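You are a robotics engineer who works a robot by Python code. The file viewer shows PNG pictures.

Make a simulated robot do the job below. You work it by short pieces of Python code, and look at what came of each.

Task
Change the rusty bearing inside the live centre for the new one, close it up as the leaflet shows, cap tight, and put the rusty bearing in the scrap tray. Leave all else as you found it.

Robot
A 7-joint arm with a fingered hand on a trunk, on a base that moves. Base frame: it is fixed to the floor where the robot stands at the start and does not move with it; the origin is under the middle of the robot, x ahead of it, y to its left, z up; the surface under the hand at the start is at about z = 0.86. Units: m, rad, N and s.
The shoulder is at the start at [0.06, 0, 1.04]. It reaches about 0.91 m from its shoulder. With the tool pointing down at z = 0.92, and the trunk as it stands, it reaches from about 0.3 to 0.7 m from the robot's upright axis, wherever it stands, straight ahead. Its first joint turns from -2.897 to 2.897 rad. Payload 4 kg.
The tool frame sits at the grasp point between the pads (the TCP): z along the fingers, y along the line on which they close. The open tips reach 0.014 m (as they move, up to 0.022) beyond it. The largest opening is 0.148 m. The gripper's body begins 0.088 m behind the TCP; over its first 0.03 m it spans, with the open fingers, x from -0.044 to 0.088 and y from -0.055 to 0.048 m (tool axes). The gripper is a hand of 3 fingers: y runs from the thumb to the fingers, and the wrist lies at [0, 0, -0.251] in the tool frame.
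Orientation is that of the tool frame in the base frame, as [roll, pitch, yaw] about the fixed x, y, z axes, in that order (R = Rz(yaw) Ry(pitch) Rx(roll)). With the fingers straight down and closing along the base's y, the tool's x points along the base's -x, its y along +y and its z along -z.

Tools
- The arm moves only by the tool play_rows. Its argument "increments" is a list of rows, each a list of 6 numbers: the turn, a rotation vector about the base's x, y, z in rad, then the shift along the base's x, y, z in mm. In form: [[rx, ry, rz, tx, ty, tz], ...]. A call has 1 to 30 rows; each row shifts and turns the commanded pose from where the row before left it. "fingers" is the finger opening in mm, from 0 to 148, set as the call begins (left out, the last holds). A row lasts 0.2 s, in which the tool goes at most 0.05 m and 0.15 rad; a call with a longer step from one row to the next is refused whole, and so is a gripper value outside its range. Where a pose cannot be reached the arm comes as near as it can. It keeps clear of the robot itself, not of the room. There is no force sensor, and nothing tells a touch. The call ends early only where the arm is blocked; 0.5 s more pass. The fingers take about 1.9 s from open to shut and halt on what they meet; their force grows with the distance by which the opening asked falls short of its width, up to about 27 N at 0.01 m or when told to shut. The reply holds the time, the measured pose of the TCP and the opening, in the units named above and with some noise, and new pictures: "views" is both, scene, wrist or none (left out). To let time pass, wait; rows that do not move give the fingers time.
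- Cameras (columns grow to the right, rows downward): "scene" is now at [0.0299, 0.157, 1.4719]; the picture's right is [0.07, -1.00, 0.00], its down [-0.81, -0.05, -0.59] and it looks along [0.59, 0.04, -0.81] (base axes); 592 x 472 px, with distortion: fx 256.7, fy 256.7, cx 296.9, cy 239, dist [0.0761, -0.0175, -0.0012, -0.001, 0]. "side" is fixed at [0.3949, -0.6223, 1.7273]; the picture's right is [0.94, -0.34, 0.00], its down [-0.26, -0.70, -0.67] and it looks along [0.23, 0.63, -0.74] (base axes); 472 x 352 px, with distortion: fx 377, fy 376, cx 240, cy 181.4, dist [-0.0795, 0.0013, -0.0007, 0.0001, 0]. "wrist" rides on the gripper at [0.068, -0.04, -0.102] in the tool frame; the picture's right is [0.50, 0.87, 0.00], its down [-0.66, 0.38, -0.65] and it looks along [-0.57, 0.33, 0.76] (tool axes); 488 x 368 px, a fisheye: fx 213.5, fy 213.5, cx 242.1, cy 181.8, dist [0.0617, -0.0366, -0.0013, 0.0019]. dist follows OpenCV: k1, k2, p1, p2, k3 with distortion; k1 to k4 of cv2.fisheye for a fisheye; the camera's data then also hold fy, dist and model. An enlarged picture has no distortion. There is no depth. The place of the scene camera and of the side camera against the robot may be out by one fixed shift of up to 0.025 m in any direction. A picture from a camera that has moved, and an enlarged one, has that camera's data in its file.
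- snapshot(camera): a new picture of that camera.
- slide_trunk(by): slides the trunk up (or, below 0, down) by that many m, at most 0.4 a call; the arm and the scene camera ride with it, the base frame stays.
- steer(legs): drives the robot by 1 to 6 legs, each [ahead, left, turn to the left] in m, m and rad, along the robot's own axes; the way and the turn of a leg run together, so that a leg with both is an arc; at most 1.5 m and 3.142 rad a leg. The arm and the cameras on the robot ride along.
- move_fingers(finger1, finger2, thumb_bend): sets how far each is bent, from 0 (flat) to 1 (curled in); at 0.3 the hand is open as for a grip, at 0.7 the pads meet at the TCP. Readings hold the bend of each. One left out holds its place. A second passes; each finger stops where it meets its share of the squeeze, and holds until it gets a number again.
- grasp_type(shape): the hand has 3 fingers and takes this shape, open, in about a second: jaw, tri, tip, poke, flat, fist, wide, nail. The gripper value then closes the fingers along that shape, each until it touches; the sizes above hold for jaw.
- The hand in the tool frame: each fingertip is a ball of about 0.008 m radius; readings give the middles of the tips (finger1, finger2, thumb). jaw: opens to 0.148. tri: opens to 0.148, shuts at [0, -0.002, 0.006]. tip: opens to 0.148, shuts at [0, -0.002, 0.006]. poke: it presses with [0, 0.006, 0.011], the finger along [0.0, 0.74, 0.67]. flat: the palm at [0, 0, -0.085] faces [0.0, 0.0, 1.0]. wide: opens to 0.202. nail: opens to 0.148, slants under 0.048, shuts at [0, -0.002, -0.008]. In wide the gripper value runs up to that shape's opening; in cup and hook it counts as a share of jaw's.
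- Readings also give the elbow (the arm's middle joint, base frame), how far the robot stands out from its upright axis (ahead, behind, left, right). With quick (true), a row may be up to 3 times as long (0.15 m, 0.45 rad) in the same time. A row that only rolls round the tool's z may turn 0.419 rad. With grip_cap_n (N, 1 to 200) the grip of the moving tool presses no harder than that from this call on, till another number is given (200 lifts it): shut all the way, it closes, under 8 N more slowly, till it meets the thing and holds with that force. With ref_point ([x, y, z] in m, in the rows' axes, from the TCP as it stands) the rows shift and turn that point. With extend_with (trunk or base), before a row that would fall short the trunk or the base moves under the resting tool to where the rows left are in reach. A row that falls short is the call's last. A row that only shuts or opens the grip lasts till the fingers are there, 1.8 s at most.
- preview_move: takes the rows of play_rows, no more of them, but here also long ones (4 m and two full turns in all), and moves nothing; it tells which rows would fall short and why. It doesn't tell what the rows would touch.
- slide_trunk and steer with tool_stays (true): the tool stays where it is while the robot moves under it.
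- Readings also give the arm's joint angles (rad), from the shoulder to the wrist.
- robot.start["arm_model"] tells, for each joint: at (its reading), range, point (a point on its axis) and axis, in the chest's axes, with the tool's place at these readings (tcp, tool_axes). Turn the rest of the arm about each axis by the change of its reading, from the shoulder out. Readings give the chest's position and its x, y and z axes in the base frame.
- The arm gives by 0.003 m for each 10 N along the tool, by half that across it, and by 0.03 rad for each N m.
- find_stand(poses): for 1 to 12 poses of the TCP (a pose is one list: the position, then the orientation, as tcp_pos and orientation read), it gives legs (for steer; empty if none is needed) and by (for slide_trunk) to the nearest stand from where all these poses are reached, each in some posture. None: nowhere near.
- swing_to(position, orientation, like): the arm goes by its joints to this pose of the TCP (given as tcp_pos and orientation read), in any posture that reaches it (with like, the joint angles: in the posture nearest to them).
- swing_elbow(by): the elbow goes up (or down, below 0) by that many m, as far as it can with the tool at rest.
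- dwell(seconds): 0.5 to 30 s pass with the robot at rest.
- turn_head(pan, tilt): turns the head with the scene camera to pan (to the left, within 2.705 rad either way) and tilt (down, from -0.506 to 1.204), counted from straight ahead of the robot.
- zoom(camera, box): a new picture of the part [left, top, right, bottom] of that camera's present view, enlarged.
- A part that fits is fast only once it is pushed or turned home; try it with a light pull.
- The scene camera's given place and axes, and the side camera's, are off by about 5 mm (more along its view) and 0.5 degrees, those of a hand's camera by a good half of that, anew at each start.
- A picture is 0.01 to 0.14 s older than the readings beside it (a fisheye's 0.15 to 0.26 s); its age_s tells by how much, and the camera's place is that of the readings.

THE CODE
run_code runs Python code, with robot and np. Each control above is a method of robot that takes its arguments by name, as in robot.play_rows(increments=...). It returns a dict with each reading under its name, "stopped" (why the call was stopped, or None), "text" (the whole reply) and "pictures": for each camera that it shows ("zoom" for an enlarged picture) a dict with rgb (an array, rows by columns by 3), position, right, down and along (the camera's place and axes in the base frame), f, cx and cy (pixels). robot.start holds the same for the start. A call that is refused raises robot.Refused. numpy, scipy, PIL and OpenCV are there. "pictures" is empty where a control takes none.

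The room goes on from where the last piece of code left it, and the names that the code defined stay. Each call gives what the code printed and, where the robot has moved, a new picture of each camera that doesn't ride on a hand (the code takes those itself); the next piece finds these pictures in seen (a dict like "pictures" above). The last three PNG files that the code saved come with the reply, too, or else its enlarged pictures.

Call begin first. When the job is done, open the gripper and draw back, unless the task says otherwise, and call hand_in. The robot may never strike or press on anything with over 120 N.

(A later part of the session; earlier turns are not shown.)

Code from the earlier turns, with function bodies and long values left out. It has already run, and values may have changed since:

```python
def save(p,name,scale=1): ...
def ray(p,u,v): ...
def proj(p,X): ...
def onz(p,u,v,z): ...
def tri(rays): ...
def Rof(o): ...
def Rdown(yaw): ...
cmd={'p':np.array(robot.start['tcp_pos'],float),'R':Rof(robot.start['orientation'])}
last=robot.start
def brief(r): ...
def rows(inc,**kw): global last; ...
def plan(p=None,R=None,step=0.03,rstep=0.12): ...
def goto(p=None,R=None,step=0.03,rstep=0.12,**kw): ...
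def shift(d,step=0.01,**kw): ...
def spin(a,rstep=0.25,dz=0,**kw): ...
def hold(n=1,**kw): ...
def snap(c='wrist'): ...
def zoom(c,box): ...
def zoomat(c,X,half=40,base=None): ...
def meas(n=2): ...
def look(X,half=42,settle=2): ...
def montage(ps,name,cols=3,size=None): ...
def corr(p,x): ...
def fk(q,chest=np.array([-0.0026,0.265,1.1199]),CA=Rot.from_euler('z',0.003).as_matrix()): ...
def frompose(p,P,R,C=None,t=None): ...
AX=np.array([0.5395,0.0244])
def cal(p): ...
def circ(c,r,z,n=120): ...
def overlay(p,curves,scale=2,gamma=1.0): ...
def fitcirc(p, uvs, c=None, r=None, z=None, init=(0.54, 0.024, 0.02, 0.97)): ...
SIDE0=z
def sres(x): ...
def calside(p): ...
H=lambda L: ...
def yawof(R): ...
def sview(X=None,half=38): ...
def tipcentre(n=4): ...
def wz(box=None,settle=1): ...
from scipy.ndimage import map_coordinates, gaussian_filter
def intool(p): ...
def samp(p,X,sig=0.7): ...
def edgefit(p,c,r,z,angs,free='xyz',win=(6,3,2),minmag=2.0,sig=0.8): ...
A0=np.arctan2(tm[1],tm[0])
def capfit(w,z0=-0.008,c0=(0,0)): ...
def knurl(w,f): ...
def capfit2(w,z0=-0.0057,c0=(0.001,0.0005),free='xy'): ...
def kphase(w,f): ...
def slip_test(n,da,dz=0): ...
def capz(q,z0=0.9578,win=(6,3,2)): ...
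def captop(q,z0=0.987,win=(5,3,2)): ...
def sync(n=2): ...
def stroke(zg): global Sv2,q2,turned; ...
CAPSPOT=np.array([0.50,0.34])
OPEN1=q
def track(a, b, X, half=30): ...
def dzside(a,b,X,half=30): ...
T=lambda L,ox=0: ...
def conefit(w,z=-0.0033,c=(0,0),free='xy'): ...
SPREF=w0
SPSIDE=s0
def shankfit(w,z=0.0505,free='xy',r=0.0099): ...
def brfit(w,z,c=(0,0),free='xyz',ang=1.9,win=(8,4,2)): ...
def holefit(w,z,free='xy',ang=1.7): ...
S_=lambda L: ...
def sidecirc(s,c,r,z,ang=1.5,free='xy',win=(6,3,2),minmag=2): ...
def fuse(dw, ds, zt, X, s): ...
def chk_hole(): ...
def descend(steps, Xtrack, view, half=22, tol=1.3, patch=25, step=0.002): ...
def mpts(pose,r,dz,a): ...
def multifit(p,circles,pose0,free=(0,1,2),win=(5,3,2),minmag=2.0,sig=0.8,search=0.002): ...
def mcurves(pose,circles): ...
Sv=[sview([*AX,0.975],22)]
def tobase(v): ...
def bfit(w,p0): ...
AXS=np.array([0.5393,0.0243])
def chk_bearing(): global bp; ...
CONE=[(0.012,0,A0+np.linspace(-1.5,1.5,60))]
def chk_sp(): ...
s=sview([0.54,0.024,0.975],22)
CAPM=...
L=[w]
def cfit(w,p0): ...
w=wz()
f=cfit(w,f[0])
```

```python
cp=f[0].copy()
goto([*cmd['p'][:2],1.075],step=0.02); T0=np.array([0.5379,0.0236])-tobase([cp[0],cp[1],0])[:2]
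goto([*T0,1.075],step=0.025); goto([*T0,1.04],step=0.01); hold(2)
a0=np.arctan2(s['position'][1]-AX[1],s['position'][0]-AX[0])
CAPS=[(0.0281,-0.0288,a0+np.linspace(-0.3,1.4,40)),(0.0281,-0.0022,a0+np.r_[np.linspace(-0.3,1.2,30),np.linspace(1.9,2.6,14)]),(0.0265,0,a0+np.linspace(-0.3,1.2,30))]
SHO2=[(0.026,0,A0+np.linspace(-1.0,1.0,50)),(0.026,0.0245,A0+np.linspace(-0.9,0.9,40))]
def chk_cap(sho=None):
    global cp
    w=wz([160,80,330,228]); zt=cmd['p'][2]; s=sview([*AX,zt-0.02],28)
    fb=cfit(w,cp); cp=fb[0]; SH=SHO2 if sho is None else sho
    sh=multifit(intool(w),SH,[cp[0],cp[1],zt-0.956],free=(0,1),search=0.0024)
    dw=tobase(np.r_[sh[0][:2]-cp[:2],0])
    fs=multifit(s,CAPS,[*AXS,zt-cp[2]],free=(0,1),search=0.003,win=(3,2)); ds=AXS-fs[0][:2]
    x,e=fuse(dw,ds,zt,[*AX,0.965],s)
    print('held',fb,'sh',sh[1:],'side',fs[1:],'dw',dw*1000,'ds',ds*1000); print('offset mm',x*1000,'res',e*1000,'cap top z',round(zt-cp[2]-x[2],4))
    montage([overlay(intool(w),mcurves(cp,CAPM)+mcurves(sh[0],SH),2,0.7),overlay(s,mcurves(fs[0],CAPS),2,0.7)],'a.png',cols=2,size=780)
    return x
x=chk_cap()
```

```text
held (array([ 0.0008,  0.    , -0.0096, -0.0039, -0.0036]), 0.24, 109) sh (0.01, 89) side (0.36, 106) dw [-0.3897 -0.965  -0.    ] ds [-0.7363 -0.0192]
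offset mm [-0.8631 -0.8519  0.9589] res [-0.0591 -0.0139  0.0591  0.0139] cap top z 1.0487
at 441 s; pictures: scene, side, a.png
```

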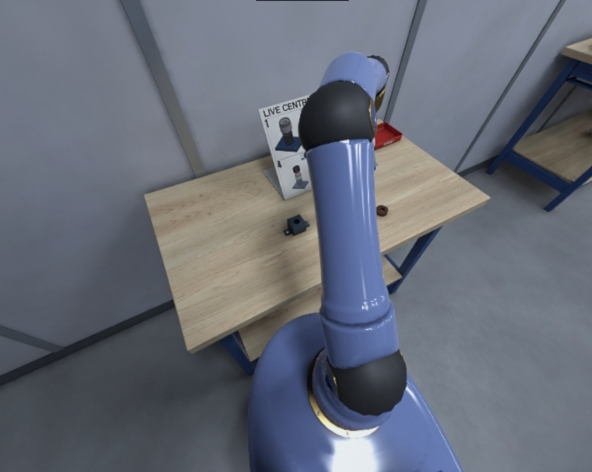

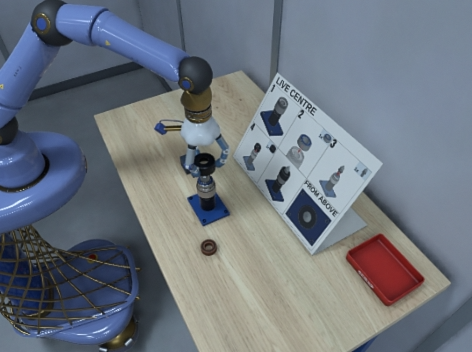

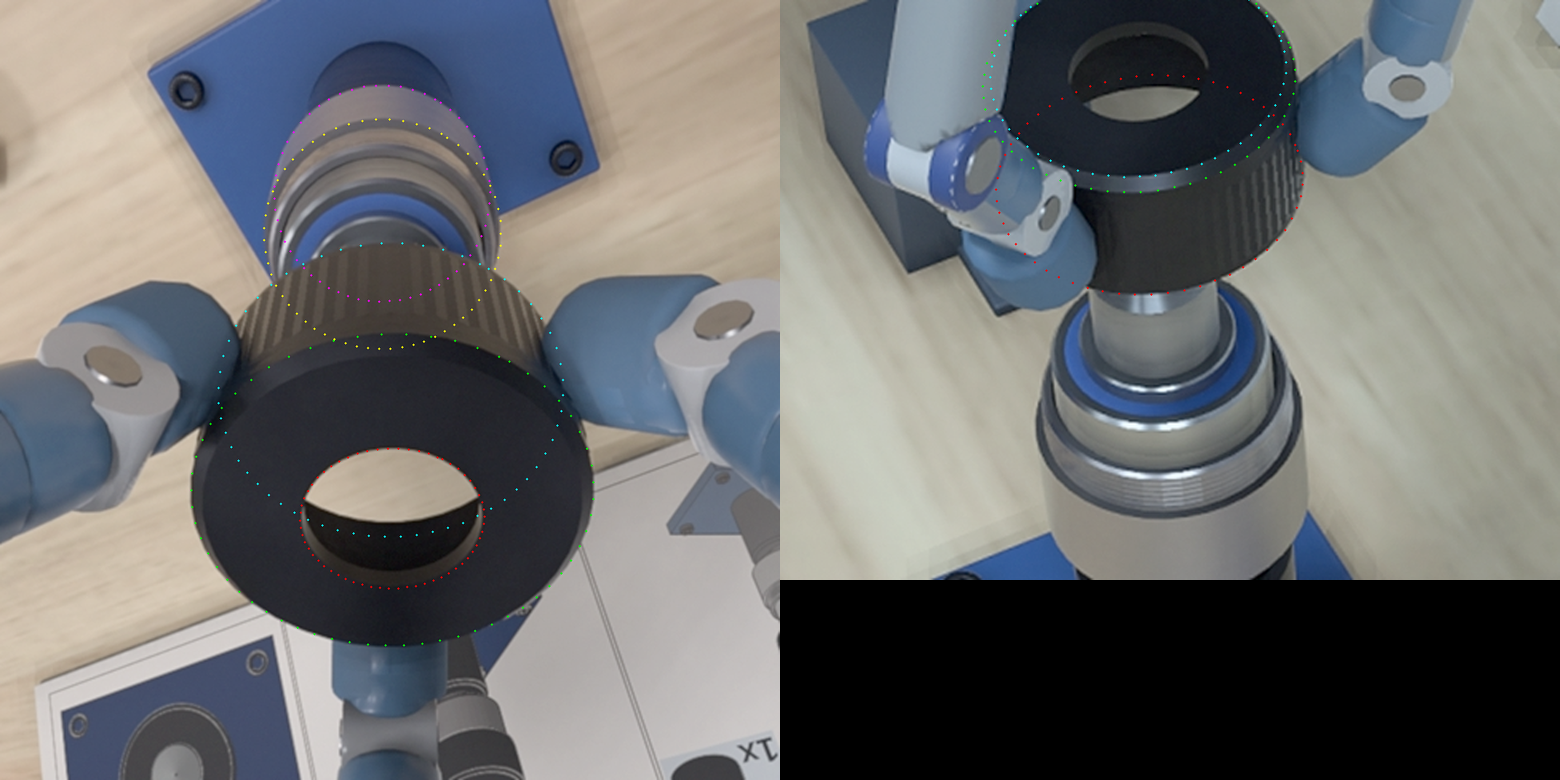

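```python
shift([-0.0005,-0.0005,-0.036],step=0.005); hold(2); x=chk_cap()
c=np.clip(x[:2]*0.7,-0.001,0.001); shift([c[0],c[1],-0.008],step=0.002); hold(2); x=chk_cap(); print(cmd['p'])
```

```text
held (array([ 0.0009, -0.    , -0.0098, -0.0019,  0.0003]), 0.46, 102) sh (0.01, 90) side (0.39, 111) dw [0.3911 0.5968 0.    ] ds [-0.1435  2.0999]
offset mm [-0.4113  0.8281  1.4454] res [-0.0125 -0.0042  0.0125  0.0042] cap top z 1.0123
held (array([ 0.0007,  0.0001, -0.0095,  0.0008, -0.0111]), 0.45, 97) sh (0.24, 90) side (0.65, 103) dw [ 0.249  -0.3588 -0.    ] ds [-0.26    0.5306]
offset mm [-0.3526 -0.2298  0.8949] res [-0.0809 -0.0296  0.0809  0.0296] cap top z 1.0046
[0.5377 0.0233 0.996 ]
at 446 s; pictures: scene, side, a.png
```

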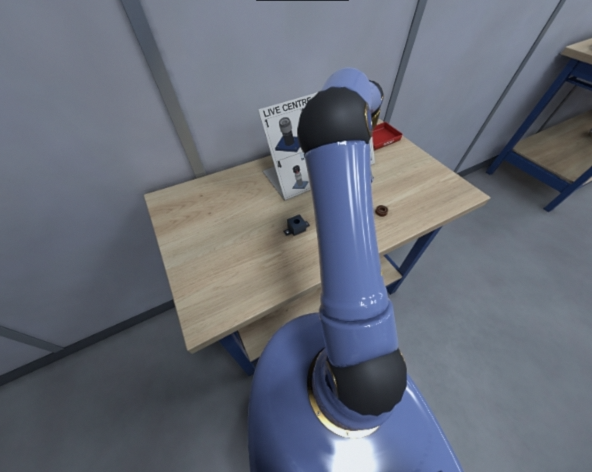

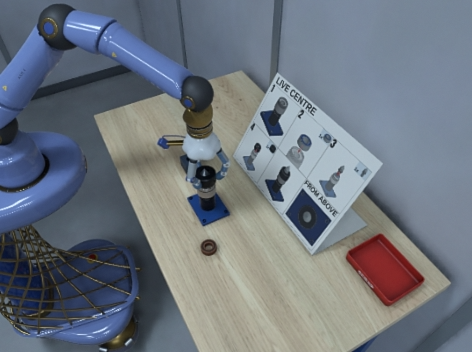

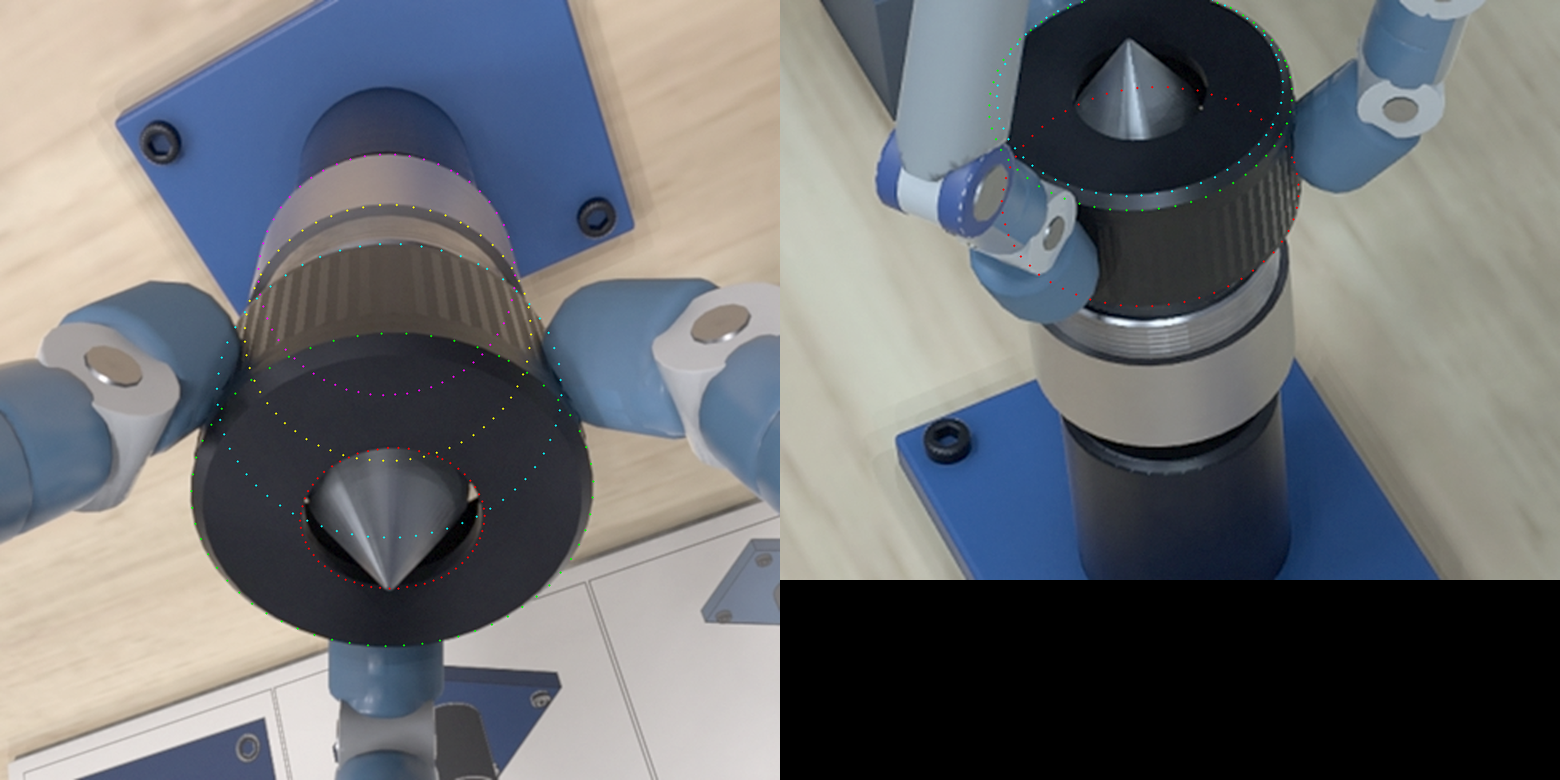

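```python
def capstate(z0):
    global cp,w,s
    w=wz([160,80,330,228]); s=sview(half=25); fb=cfit(w,cp); cp=fb[0]
    t=captop(s,z0); print('cmd z',round(cmd['p'][2],4),'top',t,'in hand',fb,last['tcp_pos'],last['orientation'],last['width']); return t[0]
zt=capstate(1.0046); zs=zt; c0=cmd['p'][2]
shift([-0.0002,-0.0002,0])
for d in (0.003,0.003,0.002,0.002,0.0015,0.0015,0.001,0.001):
    shift([0,0,-d],step=0.0015); hold(1); zt=capstate(zt-d)
    lag=(c0-cmd['p'][2])-(zs-zt)
    if lag>0.0018: print('contact',lag); break
montage([w,s],'a.png',cols=2,size=750)
```

```text
cmd z 0.996 top (np.float64(1.0061), 52) in hand (array([ 0.0008,  0.0001, -0.0095,  0.0002, -0.0104]), 0.43, 100) [0.5389, 0.0235, 0.9962] [3.141, 0.001, 2.302] 0.0505
cmd z 0.993 top (np.float64(1.0036), 52) in hand (array([ 0.0008,  0.0001, -0.0095,  0.0001, -0.0102]), 0.42, 101) [0.5377, 0.0236, 0.9945] [3.141, 0.001, 2.302] 0.0505
cmd z 0.99 top (np.float64(1.0009), 51) in hand (array([ 0.0011,  0.    , -0.0095,  0.0002, -0.0137]), 0.37, 99) [0.539, 0.0238, 0.9898] [-3.14, 0.001, 2.305] 0.0503
cmd z 0.988 top (np.float64(0.9993), 52) in hand (array([ 0.001 ,  0.0001, -0.0096,  0.006 , -0.0107]), 0.61, 105) [0.5383, 0.0234, 0.99] [-3.14, 0.001, 2.305] 0.0503
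cmd z 0.986 top (np.float64(0.9975), 52) in hand (array([ 0.0011, -0.    , -0.0097,  0.0125, -0.0027]), 0.68, 94) [0.5379, 0.0244, 0.9861] [3.14, 0.002, 2.304] 0.0506
cmd z 0.9845 top (np.float64(0.9961), 52) in hand (array([ 0.0012, -0.0001, -0.0098,  0.0172,  0.0011]), 0.53, 96) [0.5399, 0.025, 0.9851] [3.14, 0.002, 2.304] 0.0506
cmd z 0.983 top (np.float64(0.9928), 53) in hand (array([ 0.0008, -0.    , -0.0094,  0.0094, -0.0026]), 0.5, 107) [0.5397, 0.0249, 0.9842] [3.14, 0.001, 2.304] 0.0506
cmd z 0.982 top (np.float64(0.9928), 52) in hand (array([ 0.0008, -0.    , -0.0095,  0.0094, -0.003 ]), 0.49, 105) [0.5398, 0.0249, 0.9842] [3.14, 0.001, 2.304] 0.0506
cmd z 0.981 top (np.float64(0.9928), 52) in hand (array([ 0.0005,  0.0001, -0.0099,  0.0094, -0.0011]), 0.53, 105) [0.5395, 0.025, 0.9838] [-3.141, 0.0, 2.307] 0.0509
at 456 s; pictures: scene, side, a.png
```

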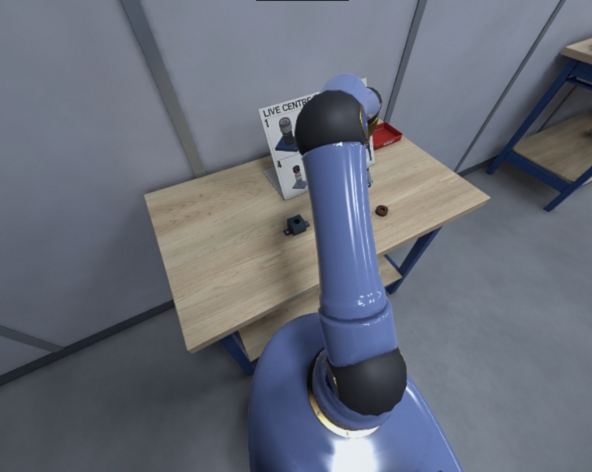

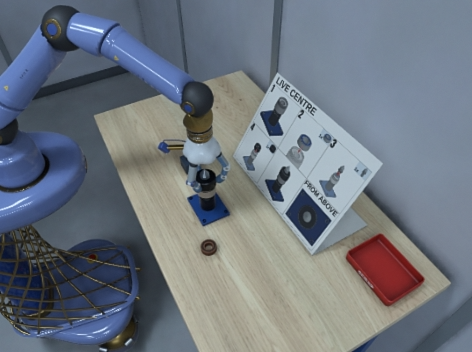

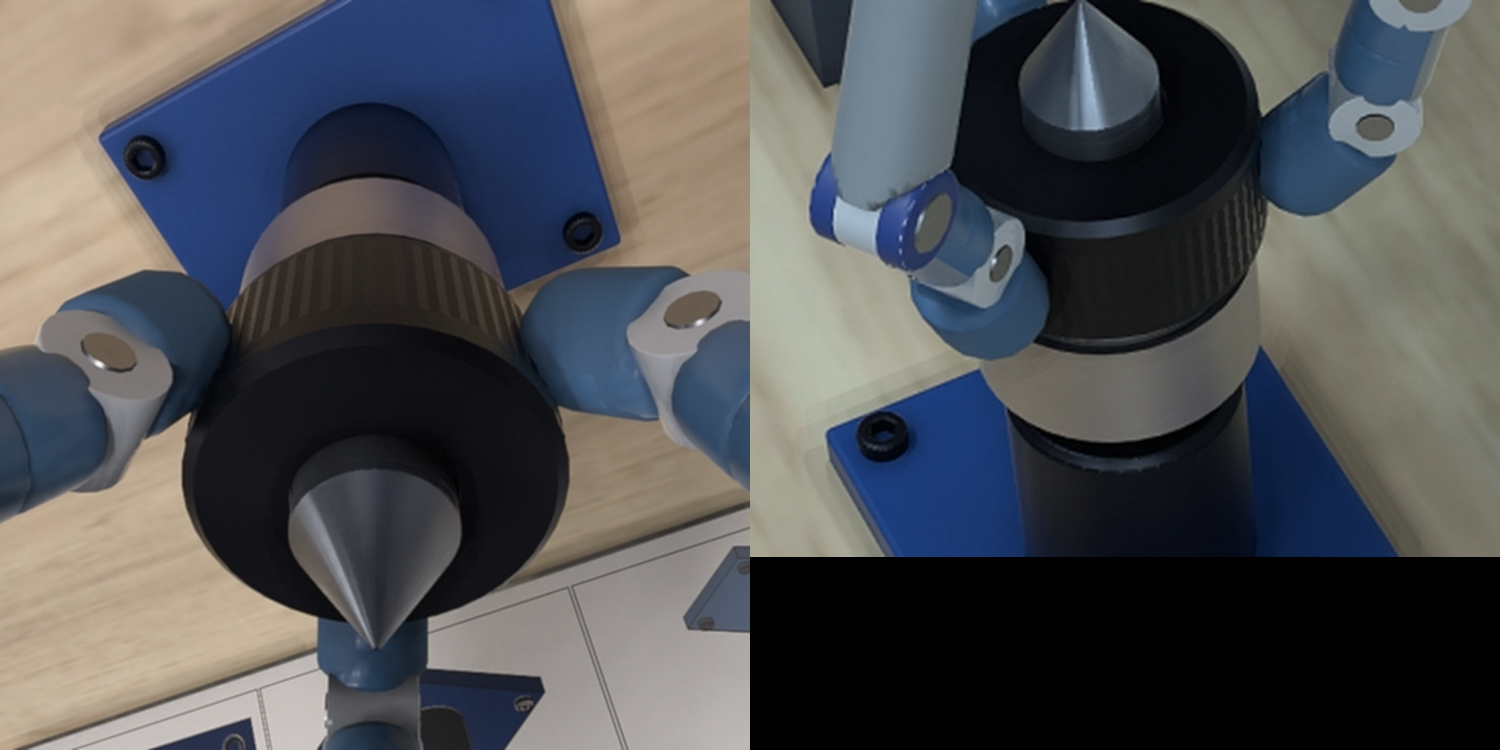

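```python
on=0
for a in (0.523,)*8:
    spin(-a,rstep=0.11,dz=-0.00024*a); on+=a; hold(1); q=sview(half=25); print(round(on,2),captop(q,0.9928-0.00024*on),'expect',round(0.9928-0.000239*on,4),last['tcp_pos'],last['orientation'],last['joint angles'][6],last['width'])
w=wz([160,80,330,228]); print(cfit(w,cp)); montage([w,q],'a.png',cols=2,size=750)
```

```text
0.52 (np.float64(0.9923), 60) expect 0.9927 [0.5397, 0.0252, 0.9838] [-3.14, 0.003, 1.781] -1.037 0.0509
1.05 (np.float64(0.9922), 45) expect 0.9926 [0.5387, 0.0242, 0.9822] [-3.139, -0.001, 1.258] -0.572 0.0509
1.57 (np.float64(0.9926), 35) expect 0.9924 [0.5391, 0.0243, 0.982] [3.14, -0.002, 0.733] -0.087 0.0509
2.09 (np.float64(0.992), 60) expect 0.9923 [0.5392, 0.0243, 0.9819] [3.138, -0.003, 0.216] 0.379 0.0508
2.62 (np.float64(0.992), 60) expect 0.9922 [0.5395, 0.0251, 0.9829] [-3.14, -0.001, -0.315] 0.862 0.0508
3.14 (np.float64(0.9917), 46) expect 0.9921 [0.5396, 0.0248, 0.9829] [3.141, 0.003, -0.835] 1.353 0.0511
3.66 (np.float64(0.9921), 34) expect 0.9919 [0.5394, 0.0245, 0.983] [-3.138, -0.003, -1.357] 1.84 0.0508
4.18 (np.float64(0.9914), 60) expect 0.9918 [0.5394, 0.023, 0.9821] [-3.14, 0.0, -1.879] 2.34 0.0508
(array([ 0.0007, -0.0005, -0.0096, -0.0063, -0.0045]), 0.47, 108)
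at 470 s; pictures: scene, side, a.png
```

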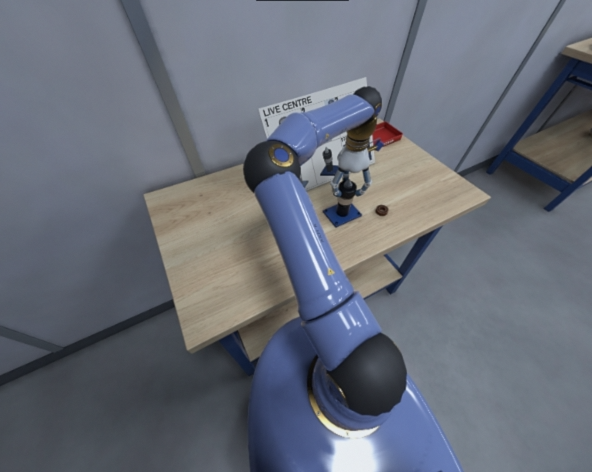

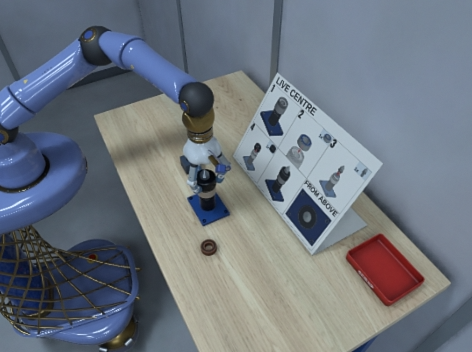

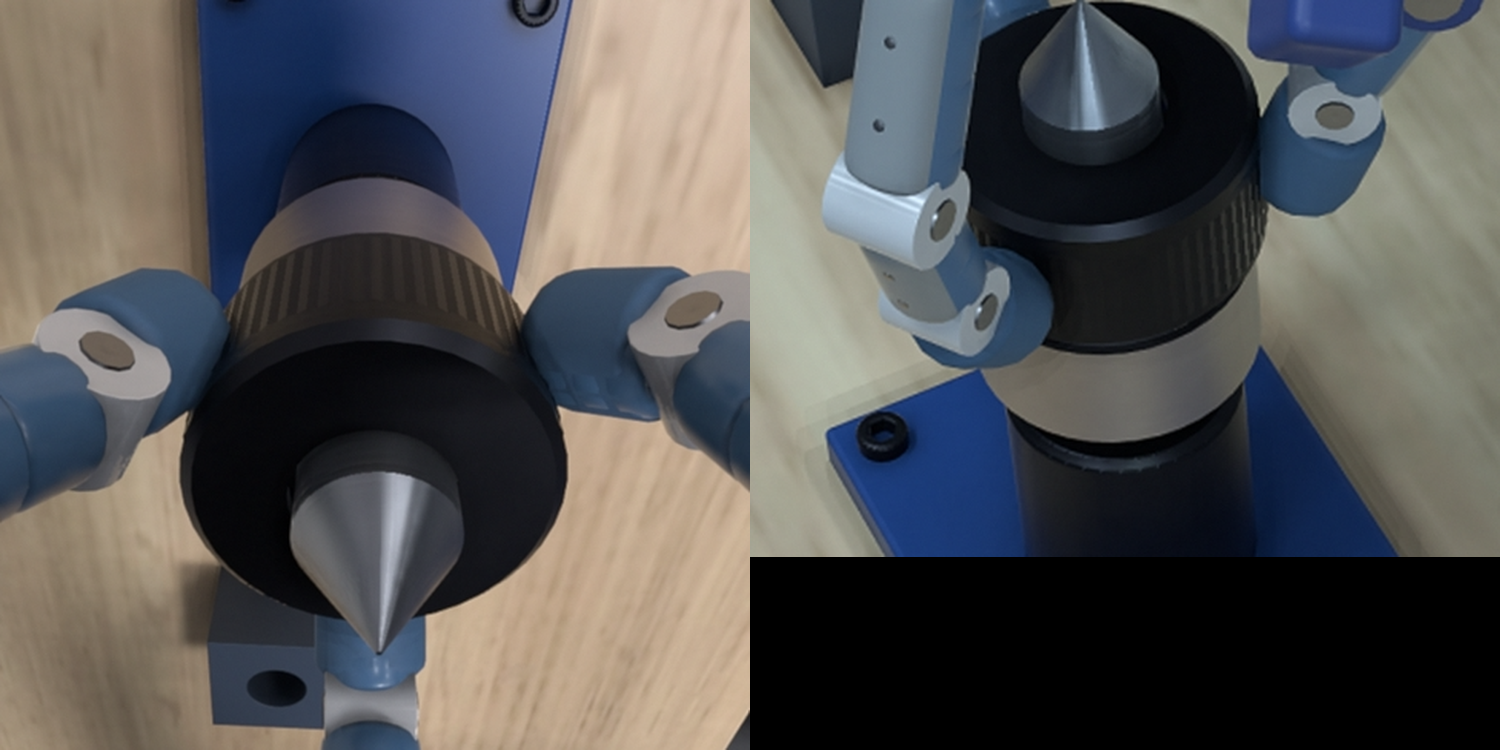

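```python
def regrip(back,force=16):
    global cp
    hold(4,fingers=74); spin(back,rstep=0.3); hold(2)
    w=wz([160,80,330,228]); f=multifit(intool(w),CAPM[1:],[0.0005,0,-0.0097],search=0.003); print('open',f)
    if f[1]<0.6: shift(np.clip(tobase([f[0][0]-0.0006,f[0][1],f[0][2]+0.0092]),-0.002,0.002),step=0.002)
    hold(2,fingers=60); hold(3,fingers=0,grip_cap_n=6); hold(3,fingers=0,grip_cap_n=force); brief(last)
for k in range(3):
    regrip(5.2)
    for a in (1.0,2.1,2.1):
        spin(-a,rstep=0.15,dz=-0.00024*a); on+=a; hold(1); q=sview(half=25); print(round(on,2),captop(q,0.9925-0.00024*on),'expect',round(0.9925-0.000239*on,4),last['tcp_pos'],last['orientation'],last['joint angles'][6],last['width'])
w=wz([160,80,330,228]); print(cfit(w,cp)); montage([w,q],'a.png',cols=2,size=750)
```

```text
open (array([ 0.0003, -0.001 , -0.0087,  0.    ,  0.    ]), 0.52, 71)
t 480.0 tcp [0.5382, 0.0232, 0.9811] ori [3.141, 0.001, -2.96] w 0.0518 bend [0.57, 0.56, 0.56] q [0.195, 0.705, -0.412, 1.419, 0.298, 1.079, -2.416] stop None
5.18 (np.float64(0.9916), 51) expect 0.9913 [0.5391, 0.0239, 0.9811] [3.139, -0.002, 2.316] -1.525 0.0514
7.28 (np.float64(0.9907), 60) expect 0.9908 [0.5399, 0.024, 0.9807] [-3.139, 0.003, 0.221] 0.372 0.0515
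9.38 (np.float64(0.9902), 60) expect 0.9903 [0.5388, 0.0229, 0.9801] [-3.14, 0.004, -1.88] 2.335 0.0513
open (array([-0.    ,  0.0006, -0.0087,  0.    ,  0.    ]), 0.33, 73)
t 499.3 tcp [0.5401, 0.0242, 0.9799] ori [3.139, 0.0, -2.959] w 0.0519 bend [0.56, 0.56, 0.56] q [0.178, 0.714, -0.442, 1.417, 0.325, 1.082, -2.435] stop None
10.38 (np.float64(0.9904), 52) expect 0.99 [0.54, 0.0241, 0.9798] [3.14, -0.004, 2.321] -1.538 0.0517
12.48 (np.float64(0.9895), 60) expect 0.9895 [0.5404, 0.0243, 0.9798] [-3.138, 0.004, 0.225] 0.367 0.0511
14.58 (np.float64(0.989), 60) expect 0.989 [0.5405, 0.0242, 0.9794] [-3.14, 0.002, -1.878] 2.337 0.0505
open (array([ 0.0013,  0.0002, -0.0076,  0.    ,  0.    ]), 0.54, 73)
t 519.4 tcp [0.5388, 0.0233, 0.9783] ori [-3.141, -0.001, -2.958] w 0.0523 bend [0.56, 0.56, 0.56] q [0.192, 0.71, -0.417, 1.419, 0.305, 1.077, -2.421] stop None
15.58 (np.float64(0.9887), 52) expect 0.9888 [0.5395, 0.0244, 0.9787] [-3.138, 0.001, 2.325] -1.536 0.0523
17.68 (np.float64(0.9886), 60) expect 0.9883 [0.5385, 0.0242, 0.9799] [-3.137, 0.003, 0.219] 0.363 0.0522
19.78 (np.float64(0.9878), 60) expect 0.9878 [0.5404, 0.0253, 0.9793] [-3.14, 0.005, -1.879] 2.334 0.0521
(array([ 0.0008, -0.0002, -0.0095, -0.0028,  0.0002]), 0.52, 107)
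at 529 s; pictures: scene, side, a.png
```

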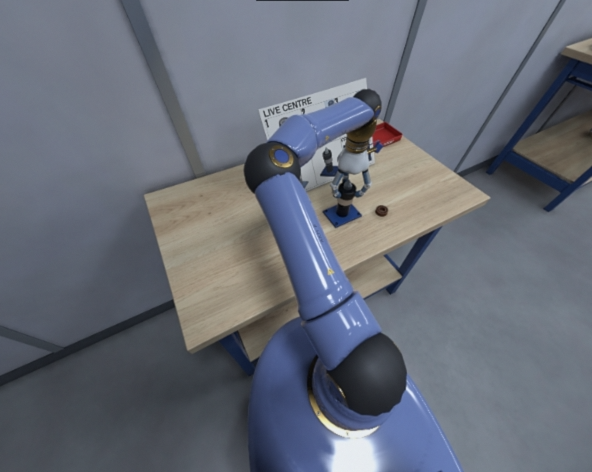

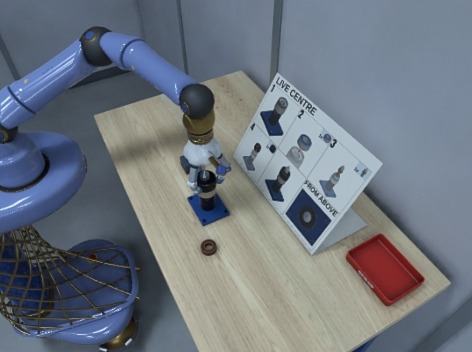

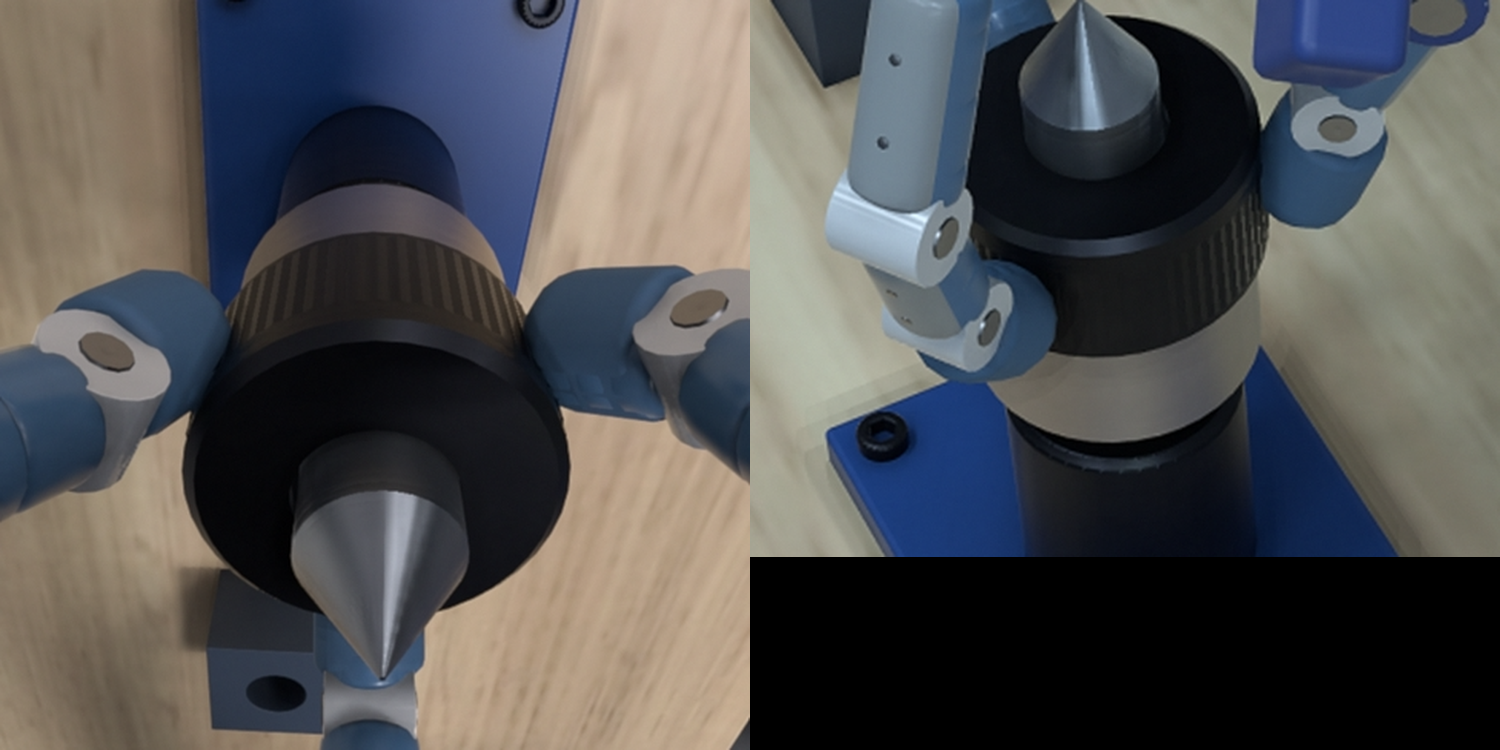

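```python
regrip(4.2)
for a in (2.1,2.1):
    spin(-a,rstep=0.15,dz=-0.00024*a); on+=a; hold(1); q=sview(half=25); print(round(on,2),captop(q,0.9925-0.00024*on),'expect',round(0.9925-0.000239*on,4),last['tcp_pos'],last['orientation'],last['joint angles'][6],last['width'])
regrip(4.2,force=200)
def kp():
    w=wz(settle=2); f=multifit(intool(w),CAPM[1:],[0.0007,0,-0.0097],free=(0,1),search=0.0018); ph,k=kphase(w,[f[0][0],f[0][1],f[0][2]+0.0022]); return f,ph,k,w
K=[]
for i in range(9):
    if i: spin(-0.2094,rstep=0.07,dz=-0.00005); on+=0.2094
    f,ph,k,w=kp(); K.append(k); q=sview(half=25)
    print(round(on,2),'yaw lag',round((last['orientation'][2]-yawof(cmd['R'])+np.pi)%(2*np.pi)-np.pi,3),'phase',ph,f[0][:2],f[1],captop(q,0.9868),last['width'],last['bend'],last['stopped'])
    if last['stopped']: break
save(np.vstack(K),'a.png',2); montage([w,q],'b.png',cols=2,size=700)
```

```text
open (array([ 0.0004, -0.0003, -0.008 ,  0.    ,  0.    ]), 0.26, 73)
t 539.3 tcp [0.5386, 0.0242, 0.9774] ori [3.14, 0.004, 2.323] w 0.0509 bend [0.57, 0.56, 0.56] q [0.051, 0.763, -0.651, 1.428, 0.489, 1.112, -1.539] stop None
21.88 (np.float64(0.9873), 60) expect 0.9873 [0.5393, 0.0246, 0.977] [-3.142, -0.002, 0.219] 0.354 0.0507
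23.98 (np.float64(0.9866), 60) expect 0.9868 [0.5393, 0.0242, 0.9765] [-3.139, 0.003, -1.874] 2.327 0.0507
open (array([ 0.0006, -0.0003, -0.0089,  0.    ,  0.    ]), 0.28, 72)
t 555.8 tcp [0.5391, 0.0237, 0.9771] ori [3.14, 0.003, 2.324] w 0.0514 bend [0.56, 0.57, 0.56] q [0.045, 0.773, -0.668, 1.426, 0.508, 1.114, -1.557] stop None
23.98 yaw lag 0.008 phase [ 0.025 -0.015] [0.0011 0.0005] 0.25 (np.float64(0.9872), 52) 0.0514 [0.56, 0.57, 0.56] None
24.19 yaw lag 0.01 phase [ 0.033 -0.007] [0.0014 0.0004] 0.28 (np.float64(0.9871), 56) 0.0514 [0.56, 0.57, 0.56] None
24.4 yaw lag 0.009 phase [ 0.032 -0.005] [0.0014 0.0003] 0.29 (np.float64(0.9868), 60) 0.0514 [0.56, 0.57, 0.56] None
24.61 yaw lag 0.015 phase [ 0.023 -0.015] [0.0013 0.0004] 0.46 (np.float64(0.9868), 60) 0.0514 [0.56, 0.57, 0.56] None
24.82 yaw lag 0.016 phase [0.042 0.001] [0.0014 0.0003] 0.28 (np.float64(0.9867), 60) 0.0514 [0.56, 0.57, 0.56] None
25.03 yaw lag 0.023 phase [-0.042  0.025] [ 0.0019 -0.0002] 0.53 (np.float64(0.9866), 48) 0.0512 [0.56, 0.57, 0.56] None
25.24 yaw lag 0.035 phase [ 0.017 -0.018] [0.0023 0.0001] 0.37 (np.float64(0.9866), 35) 0.0512 [0.56, 0.57, 0.56] None
25.45 yaw lag 0.053 phase [ 0.002 -0.03 ] [0.0009 0.0001] 0.26 (np.float64(0.9866), 35) 0.0505 [0.57, 0.57, 0.56] None
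25.66 yaw lag 0.055 phase [ 0.004 -0.022] [ 0.0002 -0.0005] 0.72 (np.float64(0.9869), 34) 0.0507 [0.58, 0.56, 0.56] None
at 569 s; pictures: scene, side, a.png, b.png
```

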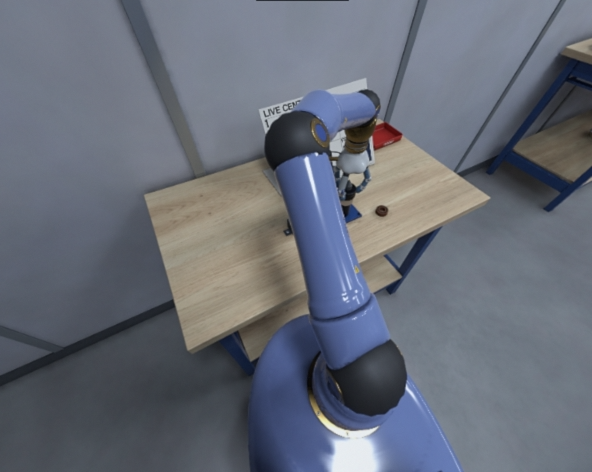

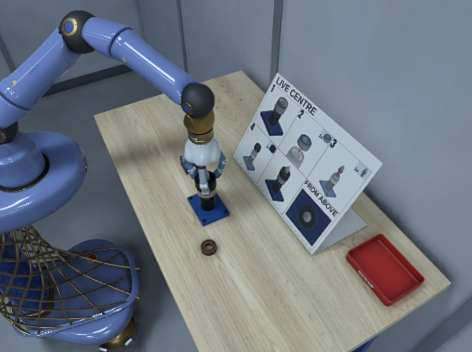

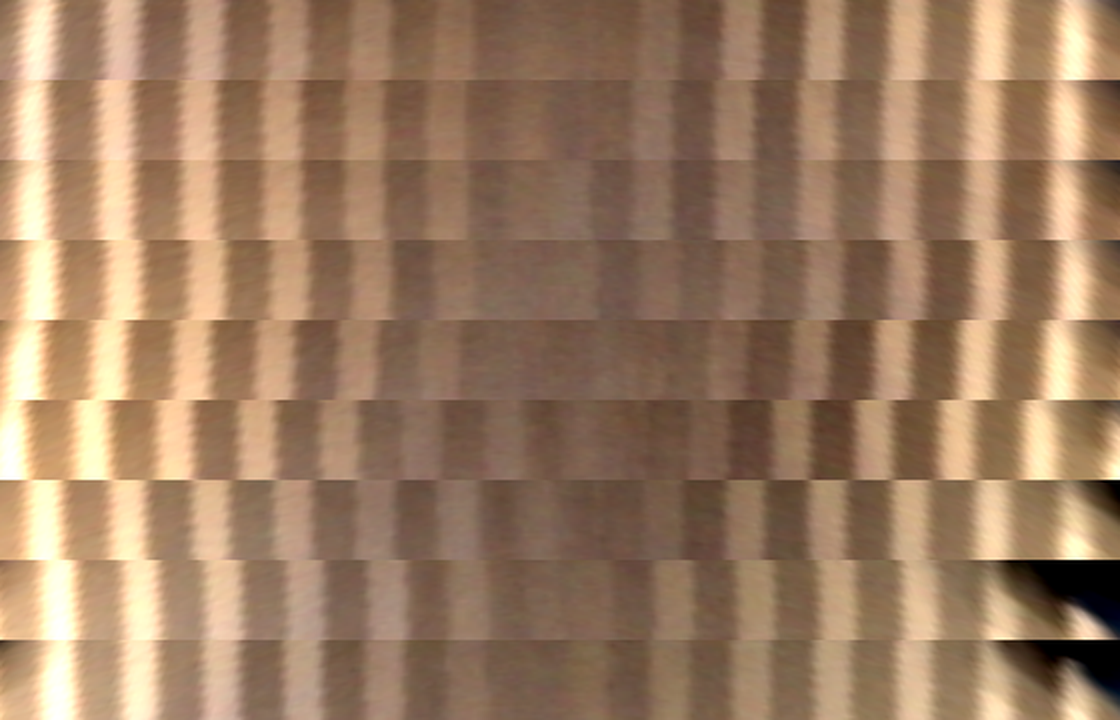

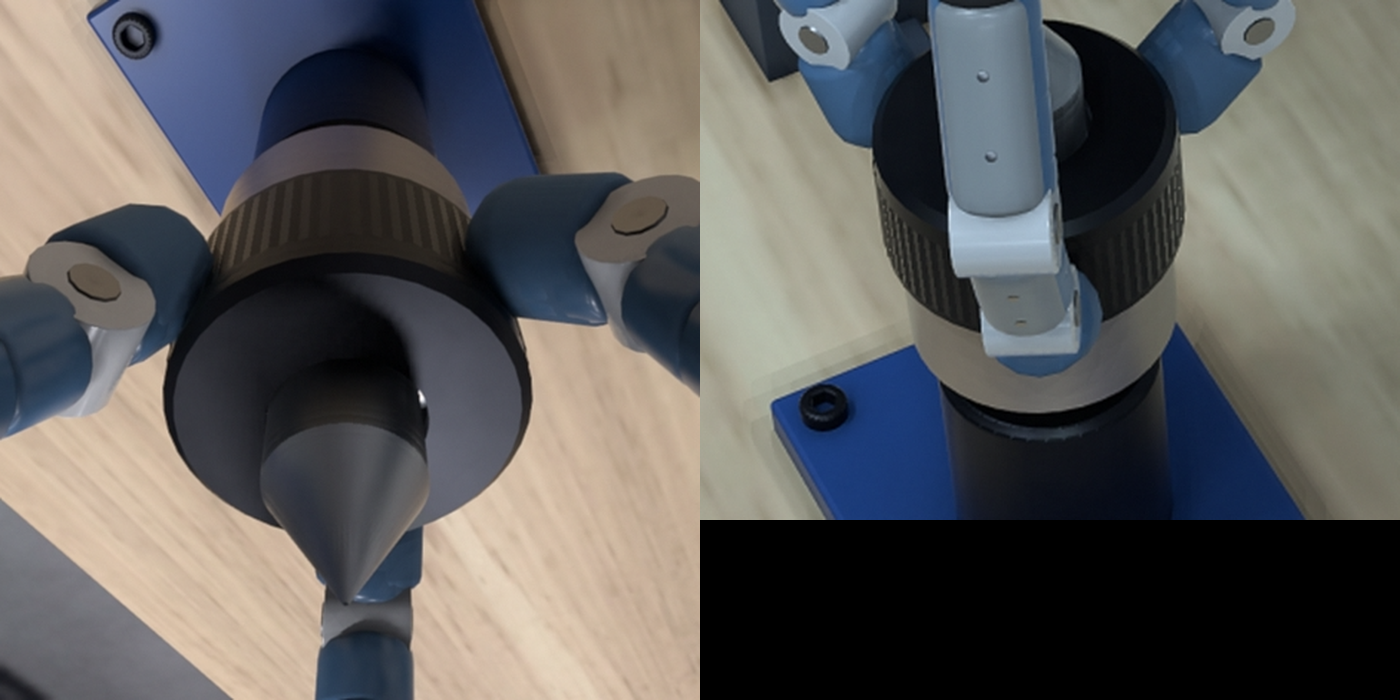

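```python
def sknurl(q):
    a=np.linspace(-1.35,1.35,800); zz=np.linspace(0.968,0.979,24)
    X=np.stack([AXS[0]+0.0282*np.cos(a0+a)[None]+0*zz[:,None],AXS[1]+0.0282*np.sin(a0+a)[None]+0*zz[:,None],zz[:,None]+0*a[None]],-1)
    k=samp(q,X,0.4); s_=k.mean((0,2)); s_=s_-gaussian_filter(s_,20)
    ph=[round(float(np.angle((s_*np.exp(-60j*a))[m].sum())/60),3) for m in ((a<-0.6)&(a>-1.1),(a>0.6)&(a<1.1))]
    return ph,np.clip(k*3,0,255).astype(np.uint8)
K=[]
for i in range(6):
    if i: spin(-0.035); on+=0.035; hold(2)
    q=sview(half=18); ph,k=sknurl(q); K.append(k)
    print(round(on,2),'yaw lag',round((last['orientation'][2]-yawof(cmd['R'])+np.pi)%(2*np.pi)-np.pi,3),'side phase',ph,last['width'],last['stopped'])
save(np.vstack(K),'a.png',1.8)
```

```text
25.66 yaw lag 0.055 side phase [-0.051, 0.029] 0.0507 None
25.69 yaw lag 0.059 side phase [0.043, 0.029] 0.0506 None
25.73 yaw lag 0.058 side phase [-0.042, 0.029] 0.0505 None
25.76 yaw lag 0.055 side phase [-0.038, 0.029] 0.0504 None
25.8 yaw lag 0.054 side phase [-0.043, 0.029] 0.05 None
25.83 yaw lag 0.049 side phase [-0.02, 0.029] 0.0499 None
at 577 s; pictures: scene, side, a.png
```

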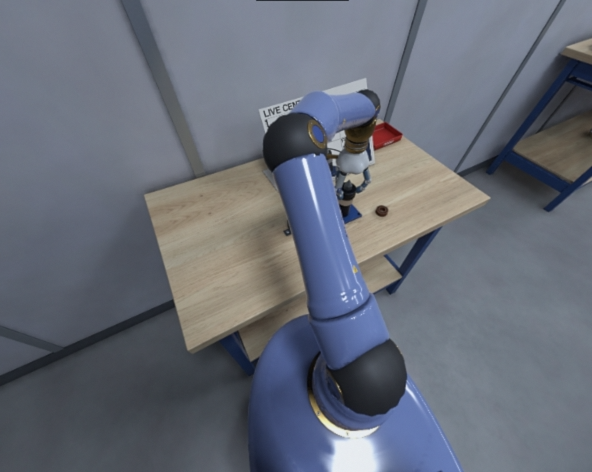

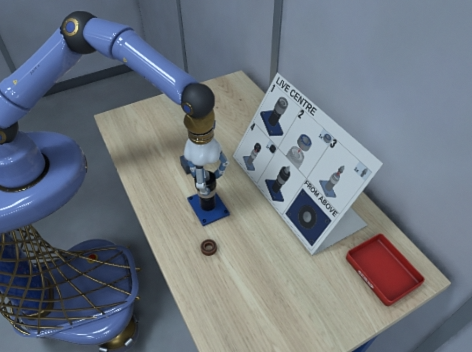

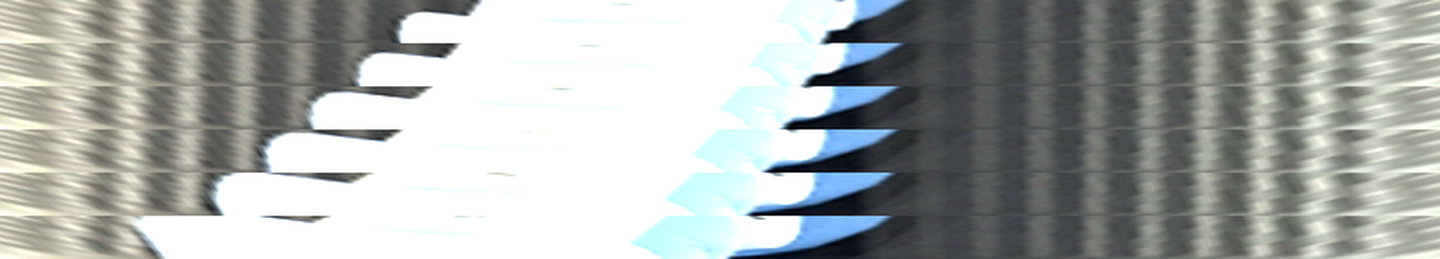

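```python
hold(6,fingers=85); hold(2); brief(last)
goto([*cmd['p'][:2],1.07],step=0.012); spin(2.3-yawof(cmd['R']),rstep=0.25); goto([0.50,0.09,1.09]); hold(2)
q=calside(zoomat('side',[0.54,0.024,0.94],38)); q2=sview(half=25); print('top',captop(q2,0.9868),'orig',captop(Sv[0] if False else calside(SIDE0),0.9868),captop(q,0.9868),capz(q),capz(calside(SIDE0)))
montage([SIDE0,q],'a.png',cols=2,size=780); brief(last)
```

```text
t 580.6 tcp [0.5403, 0.0244, 0.9782] ori [3.141, -0.001, 0.477] w 0.085 bend [0.47, 0.47, 0.47] q [-0.129, 0.92, -1.019, 1.421, 0.798, 1.244, 0.127] stop None
top (np.float64(0.9865), 60) orig (np.float64(0.9868), 60) (np.float64(0.9866), 60) (array([0.5395, 0.0244, 0.9572, 0.0283]), 0.2513785800787633, 60) (array([0.5395, 0.0244, 0.9572, 0.0283]), 0.2470238594937637, 60)
t 586.3 tcp [0.5036, 0.0908, 1.0941] ori [3.139, -0.001, 2.308] w 0.085 bend [0.47, 0.47, 0.47] q [-0.19, 0.483, -0.784, 1.527, 0.353, 1.276, -1.381] stop None
at 586 s; pictures: scene, side, a.png
```

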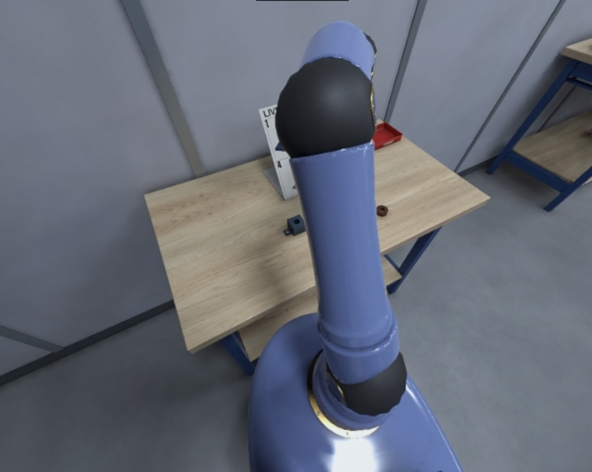

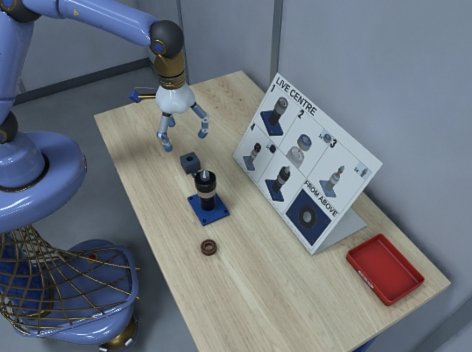

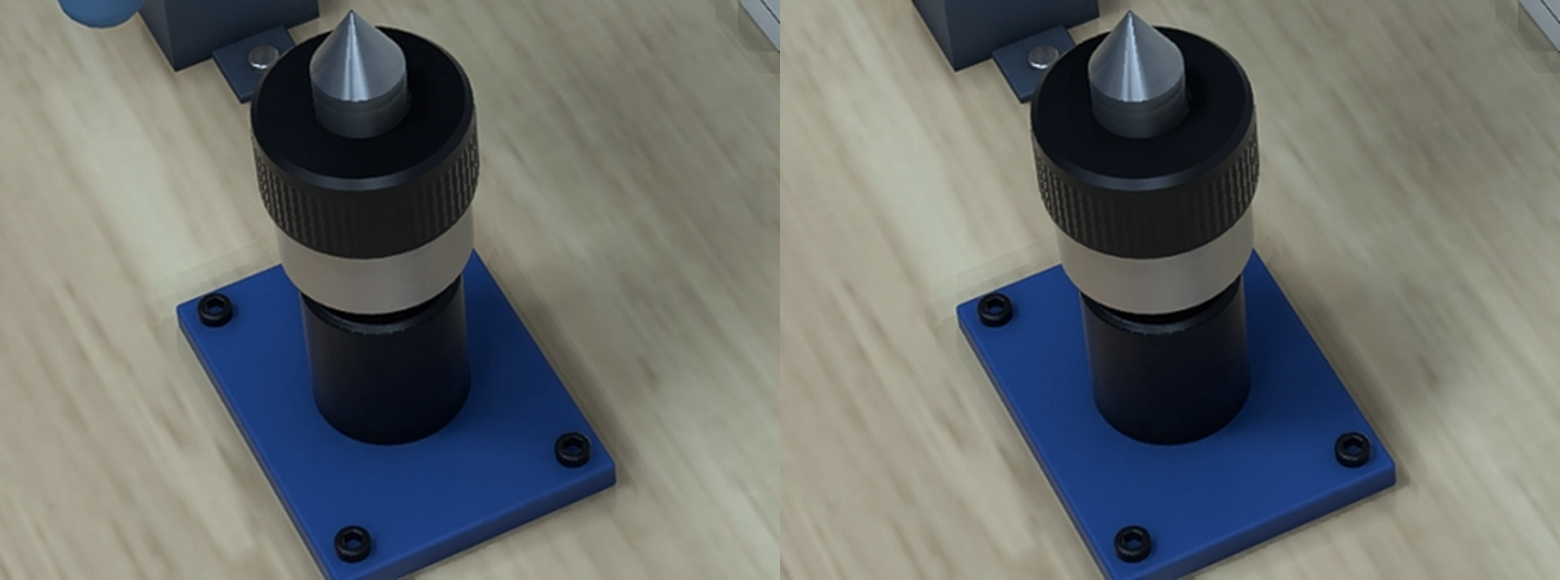

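```python
sd=calside(snap('side'))
for uv in [(346,257),(381,233),(425,281),(388,307)]: print('tray',onz(sd,*uv,0.885))
for uv in [(451,281),(311,255),(368,228),(244,70),(95,115)]: print('table/leaflet',onz(sd,*uv,0.86))
goto([0.48,0.30,1.10])
r1=robot.turn_head(pan=-0.95,tilt=0.85); r2=robot.turn_head(pan=-1.6,tilt=0.75); r3=robot.turn_head(pan=-1.2,tilt=0.1)
V=[r['pictures']['scene'] for r in (r1,r2,r3)]
def floorgrid(p):
    cs=[]
    for c in [(0.0,0.26),(0.0,-0.85),(0.55,-0.85)]: cs.append(circ(c,0.285,0.0))
    return overlay(p,cs,1.5,0.8)
save(floorgrid(V[0]),'a.png'); save(floorgrid(V[1]),'b.png'); save(V[2],'c.png',1.5)
```

```text
tray [ 0.8117 -0.2652  0.885 ]
tray [ 0.9366 -0.2349  0.885 ]
tray [ 0.9582 -0.3933  0.885 ]
tray [ 0.8351 -0.4157  0.885 ]
table/leaflet [ 1.038  -0.4111  0.86  ]
table/leaflet [ 0.7423 -0.2167  0.86  ]
table/leaflet [ 0.9286 -0.196   0.86  ]
table/leaflet [0.89   0.6681 0.86  ]
table/leaflet [0.2746 0.5768 0.86  ]
at 593 s; pictures: scene, side, a.png, b.png, c.png
```

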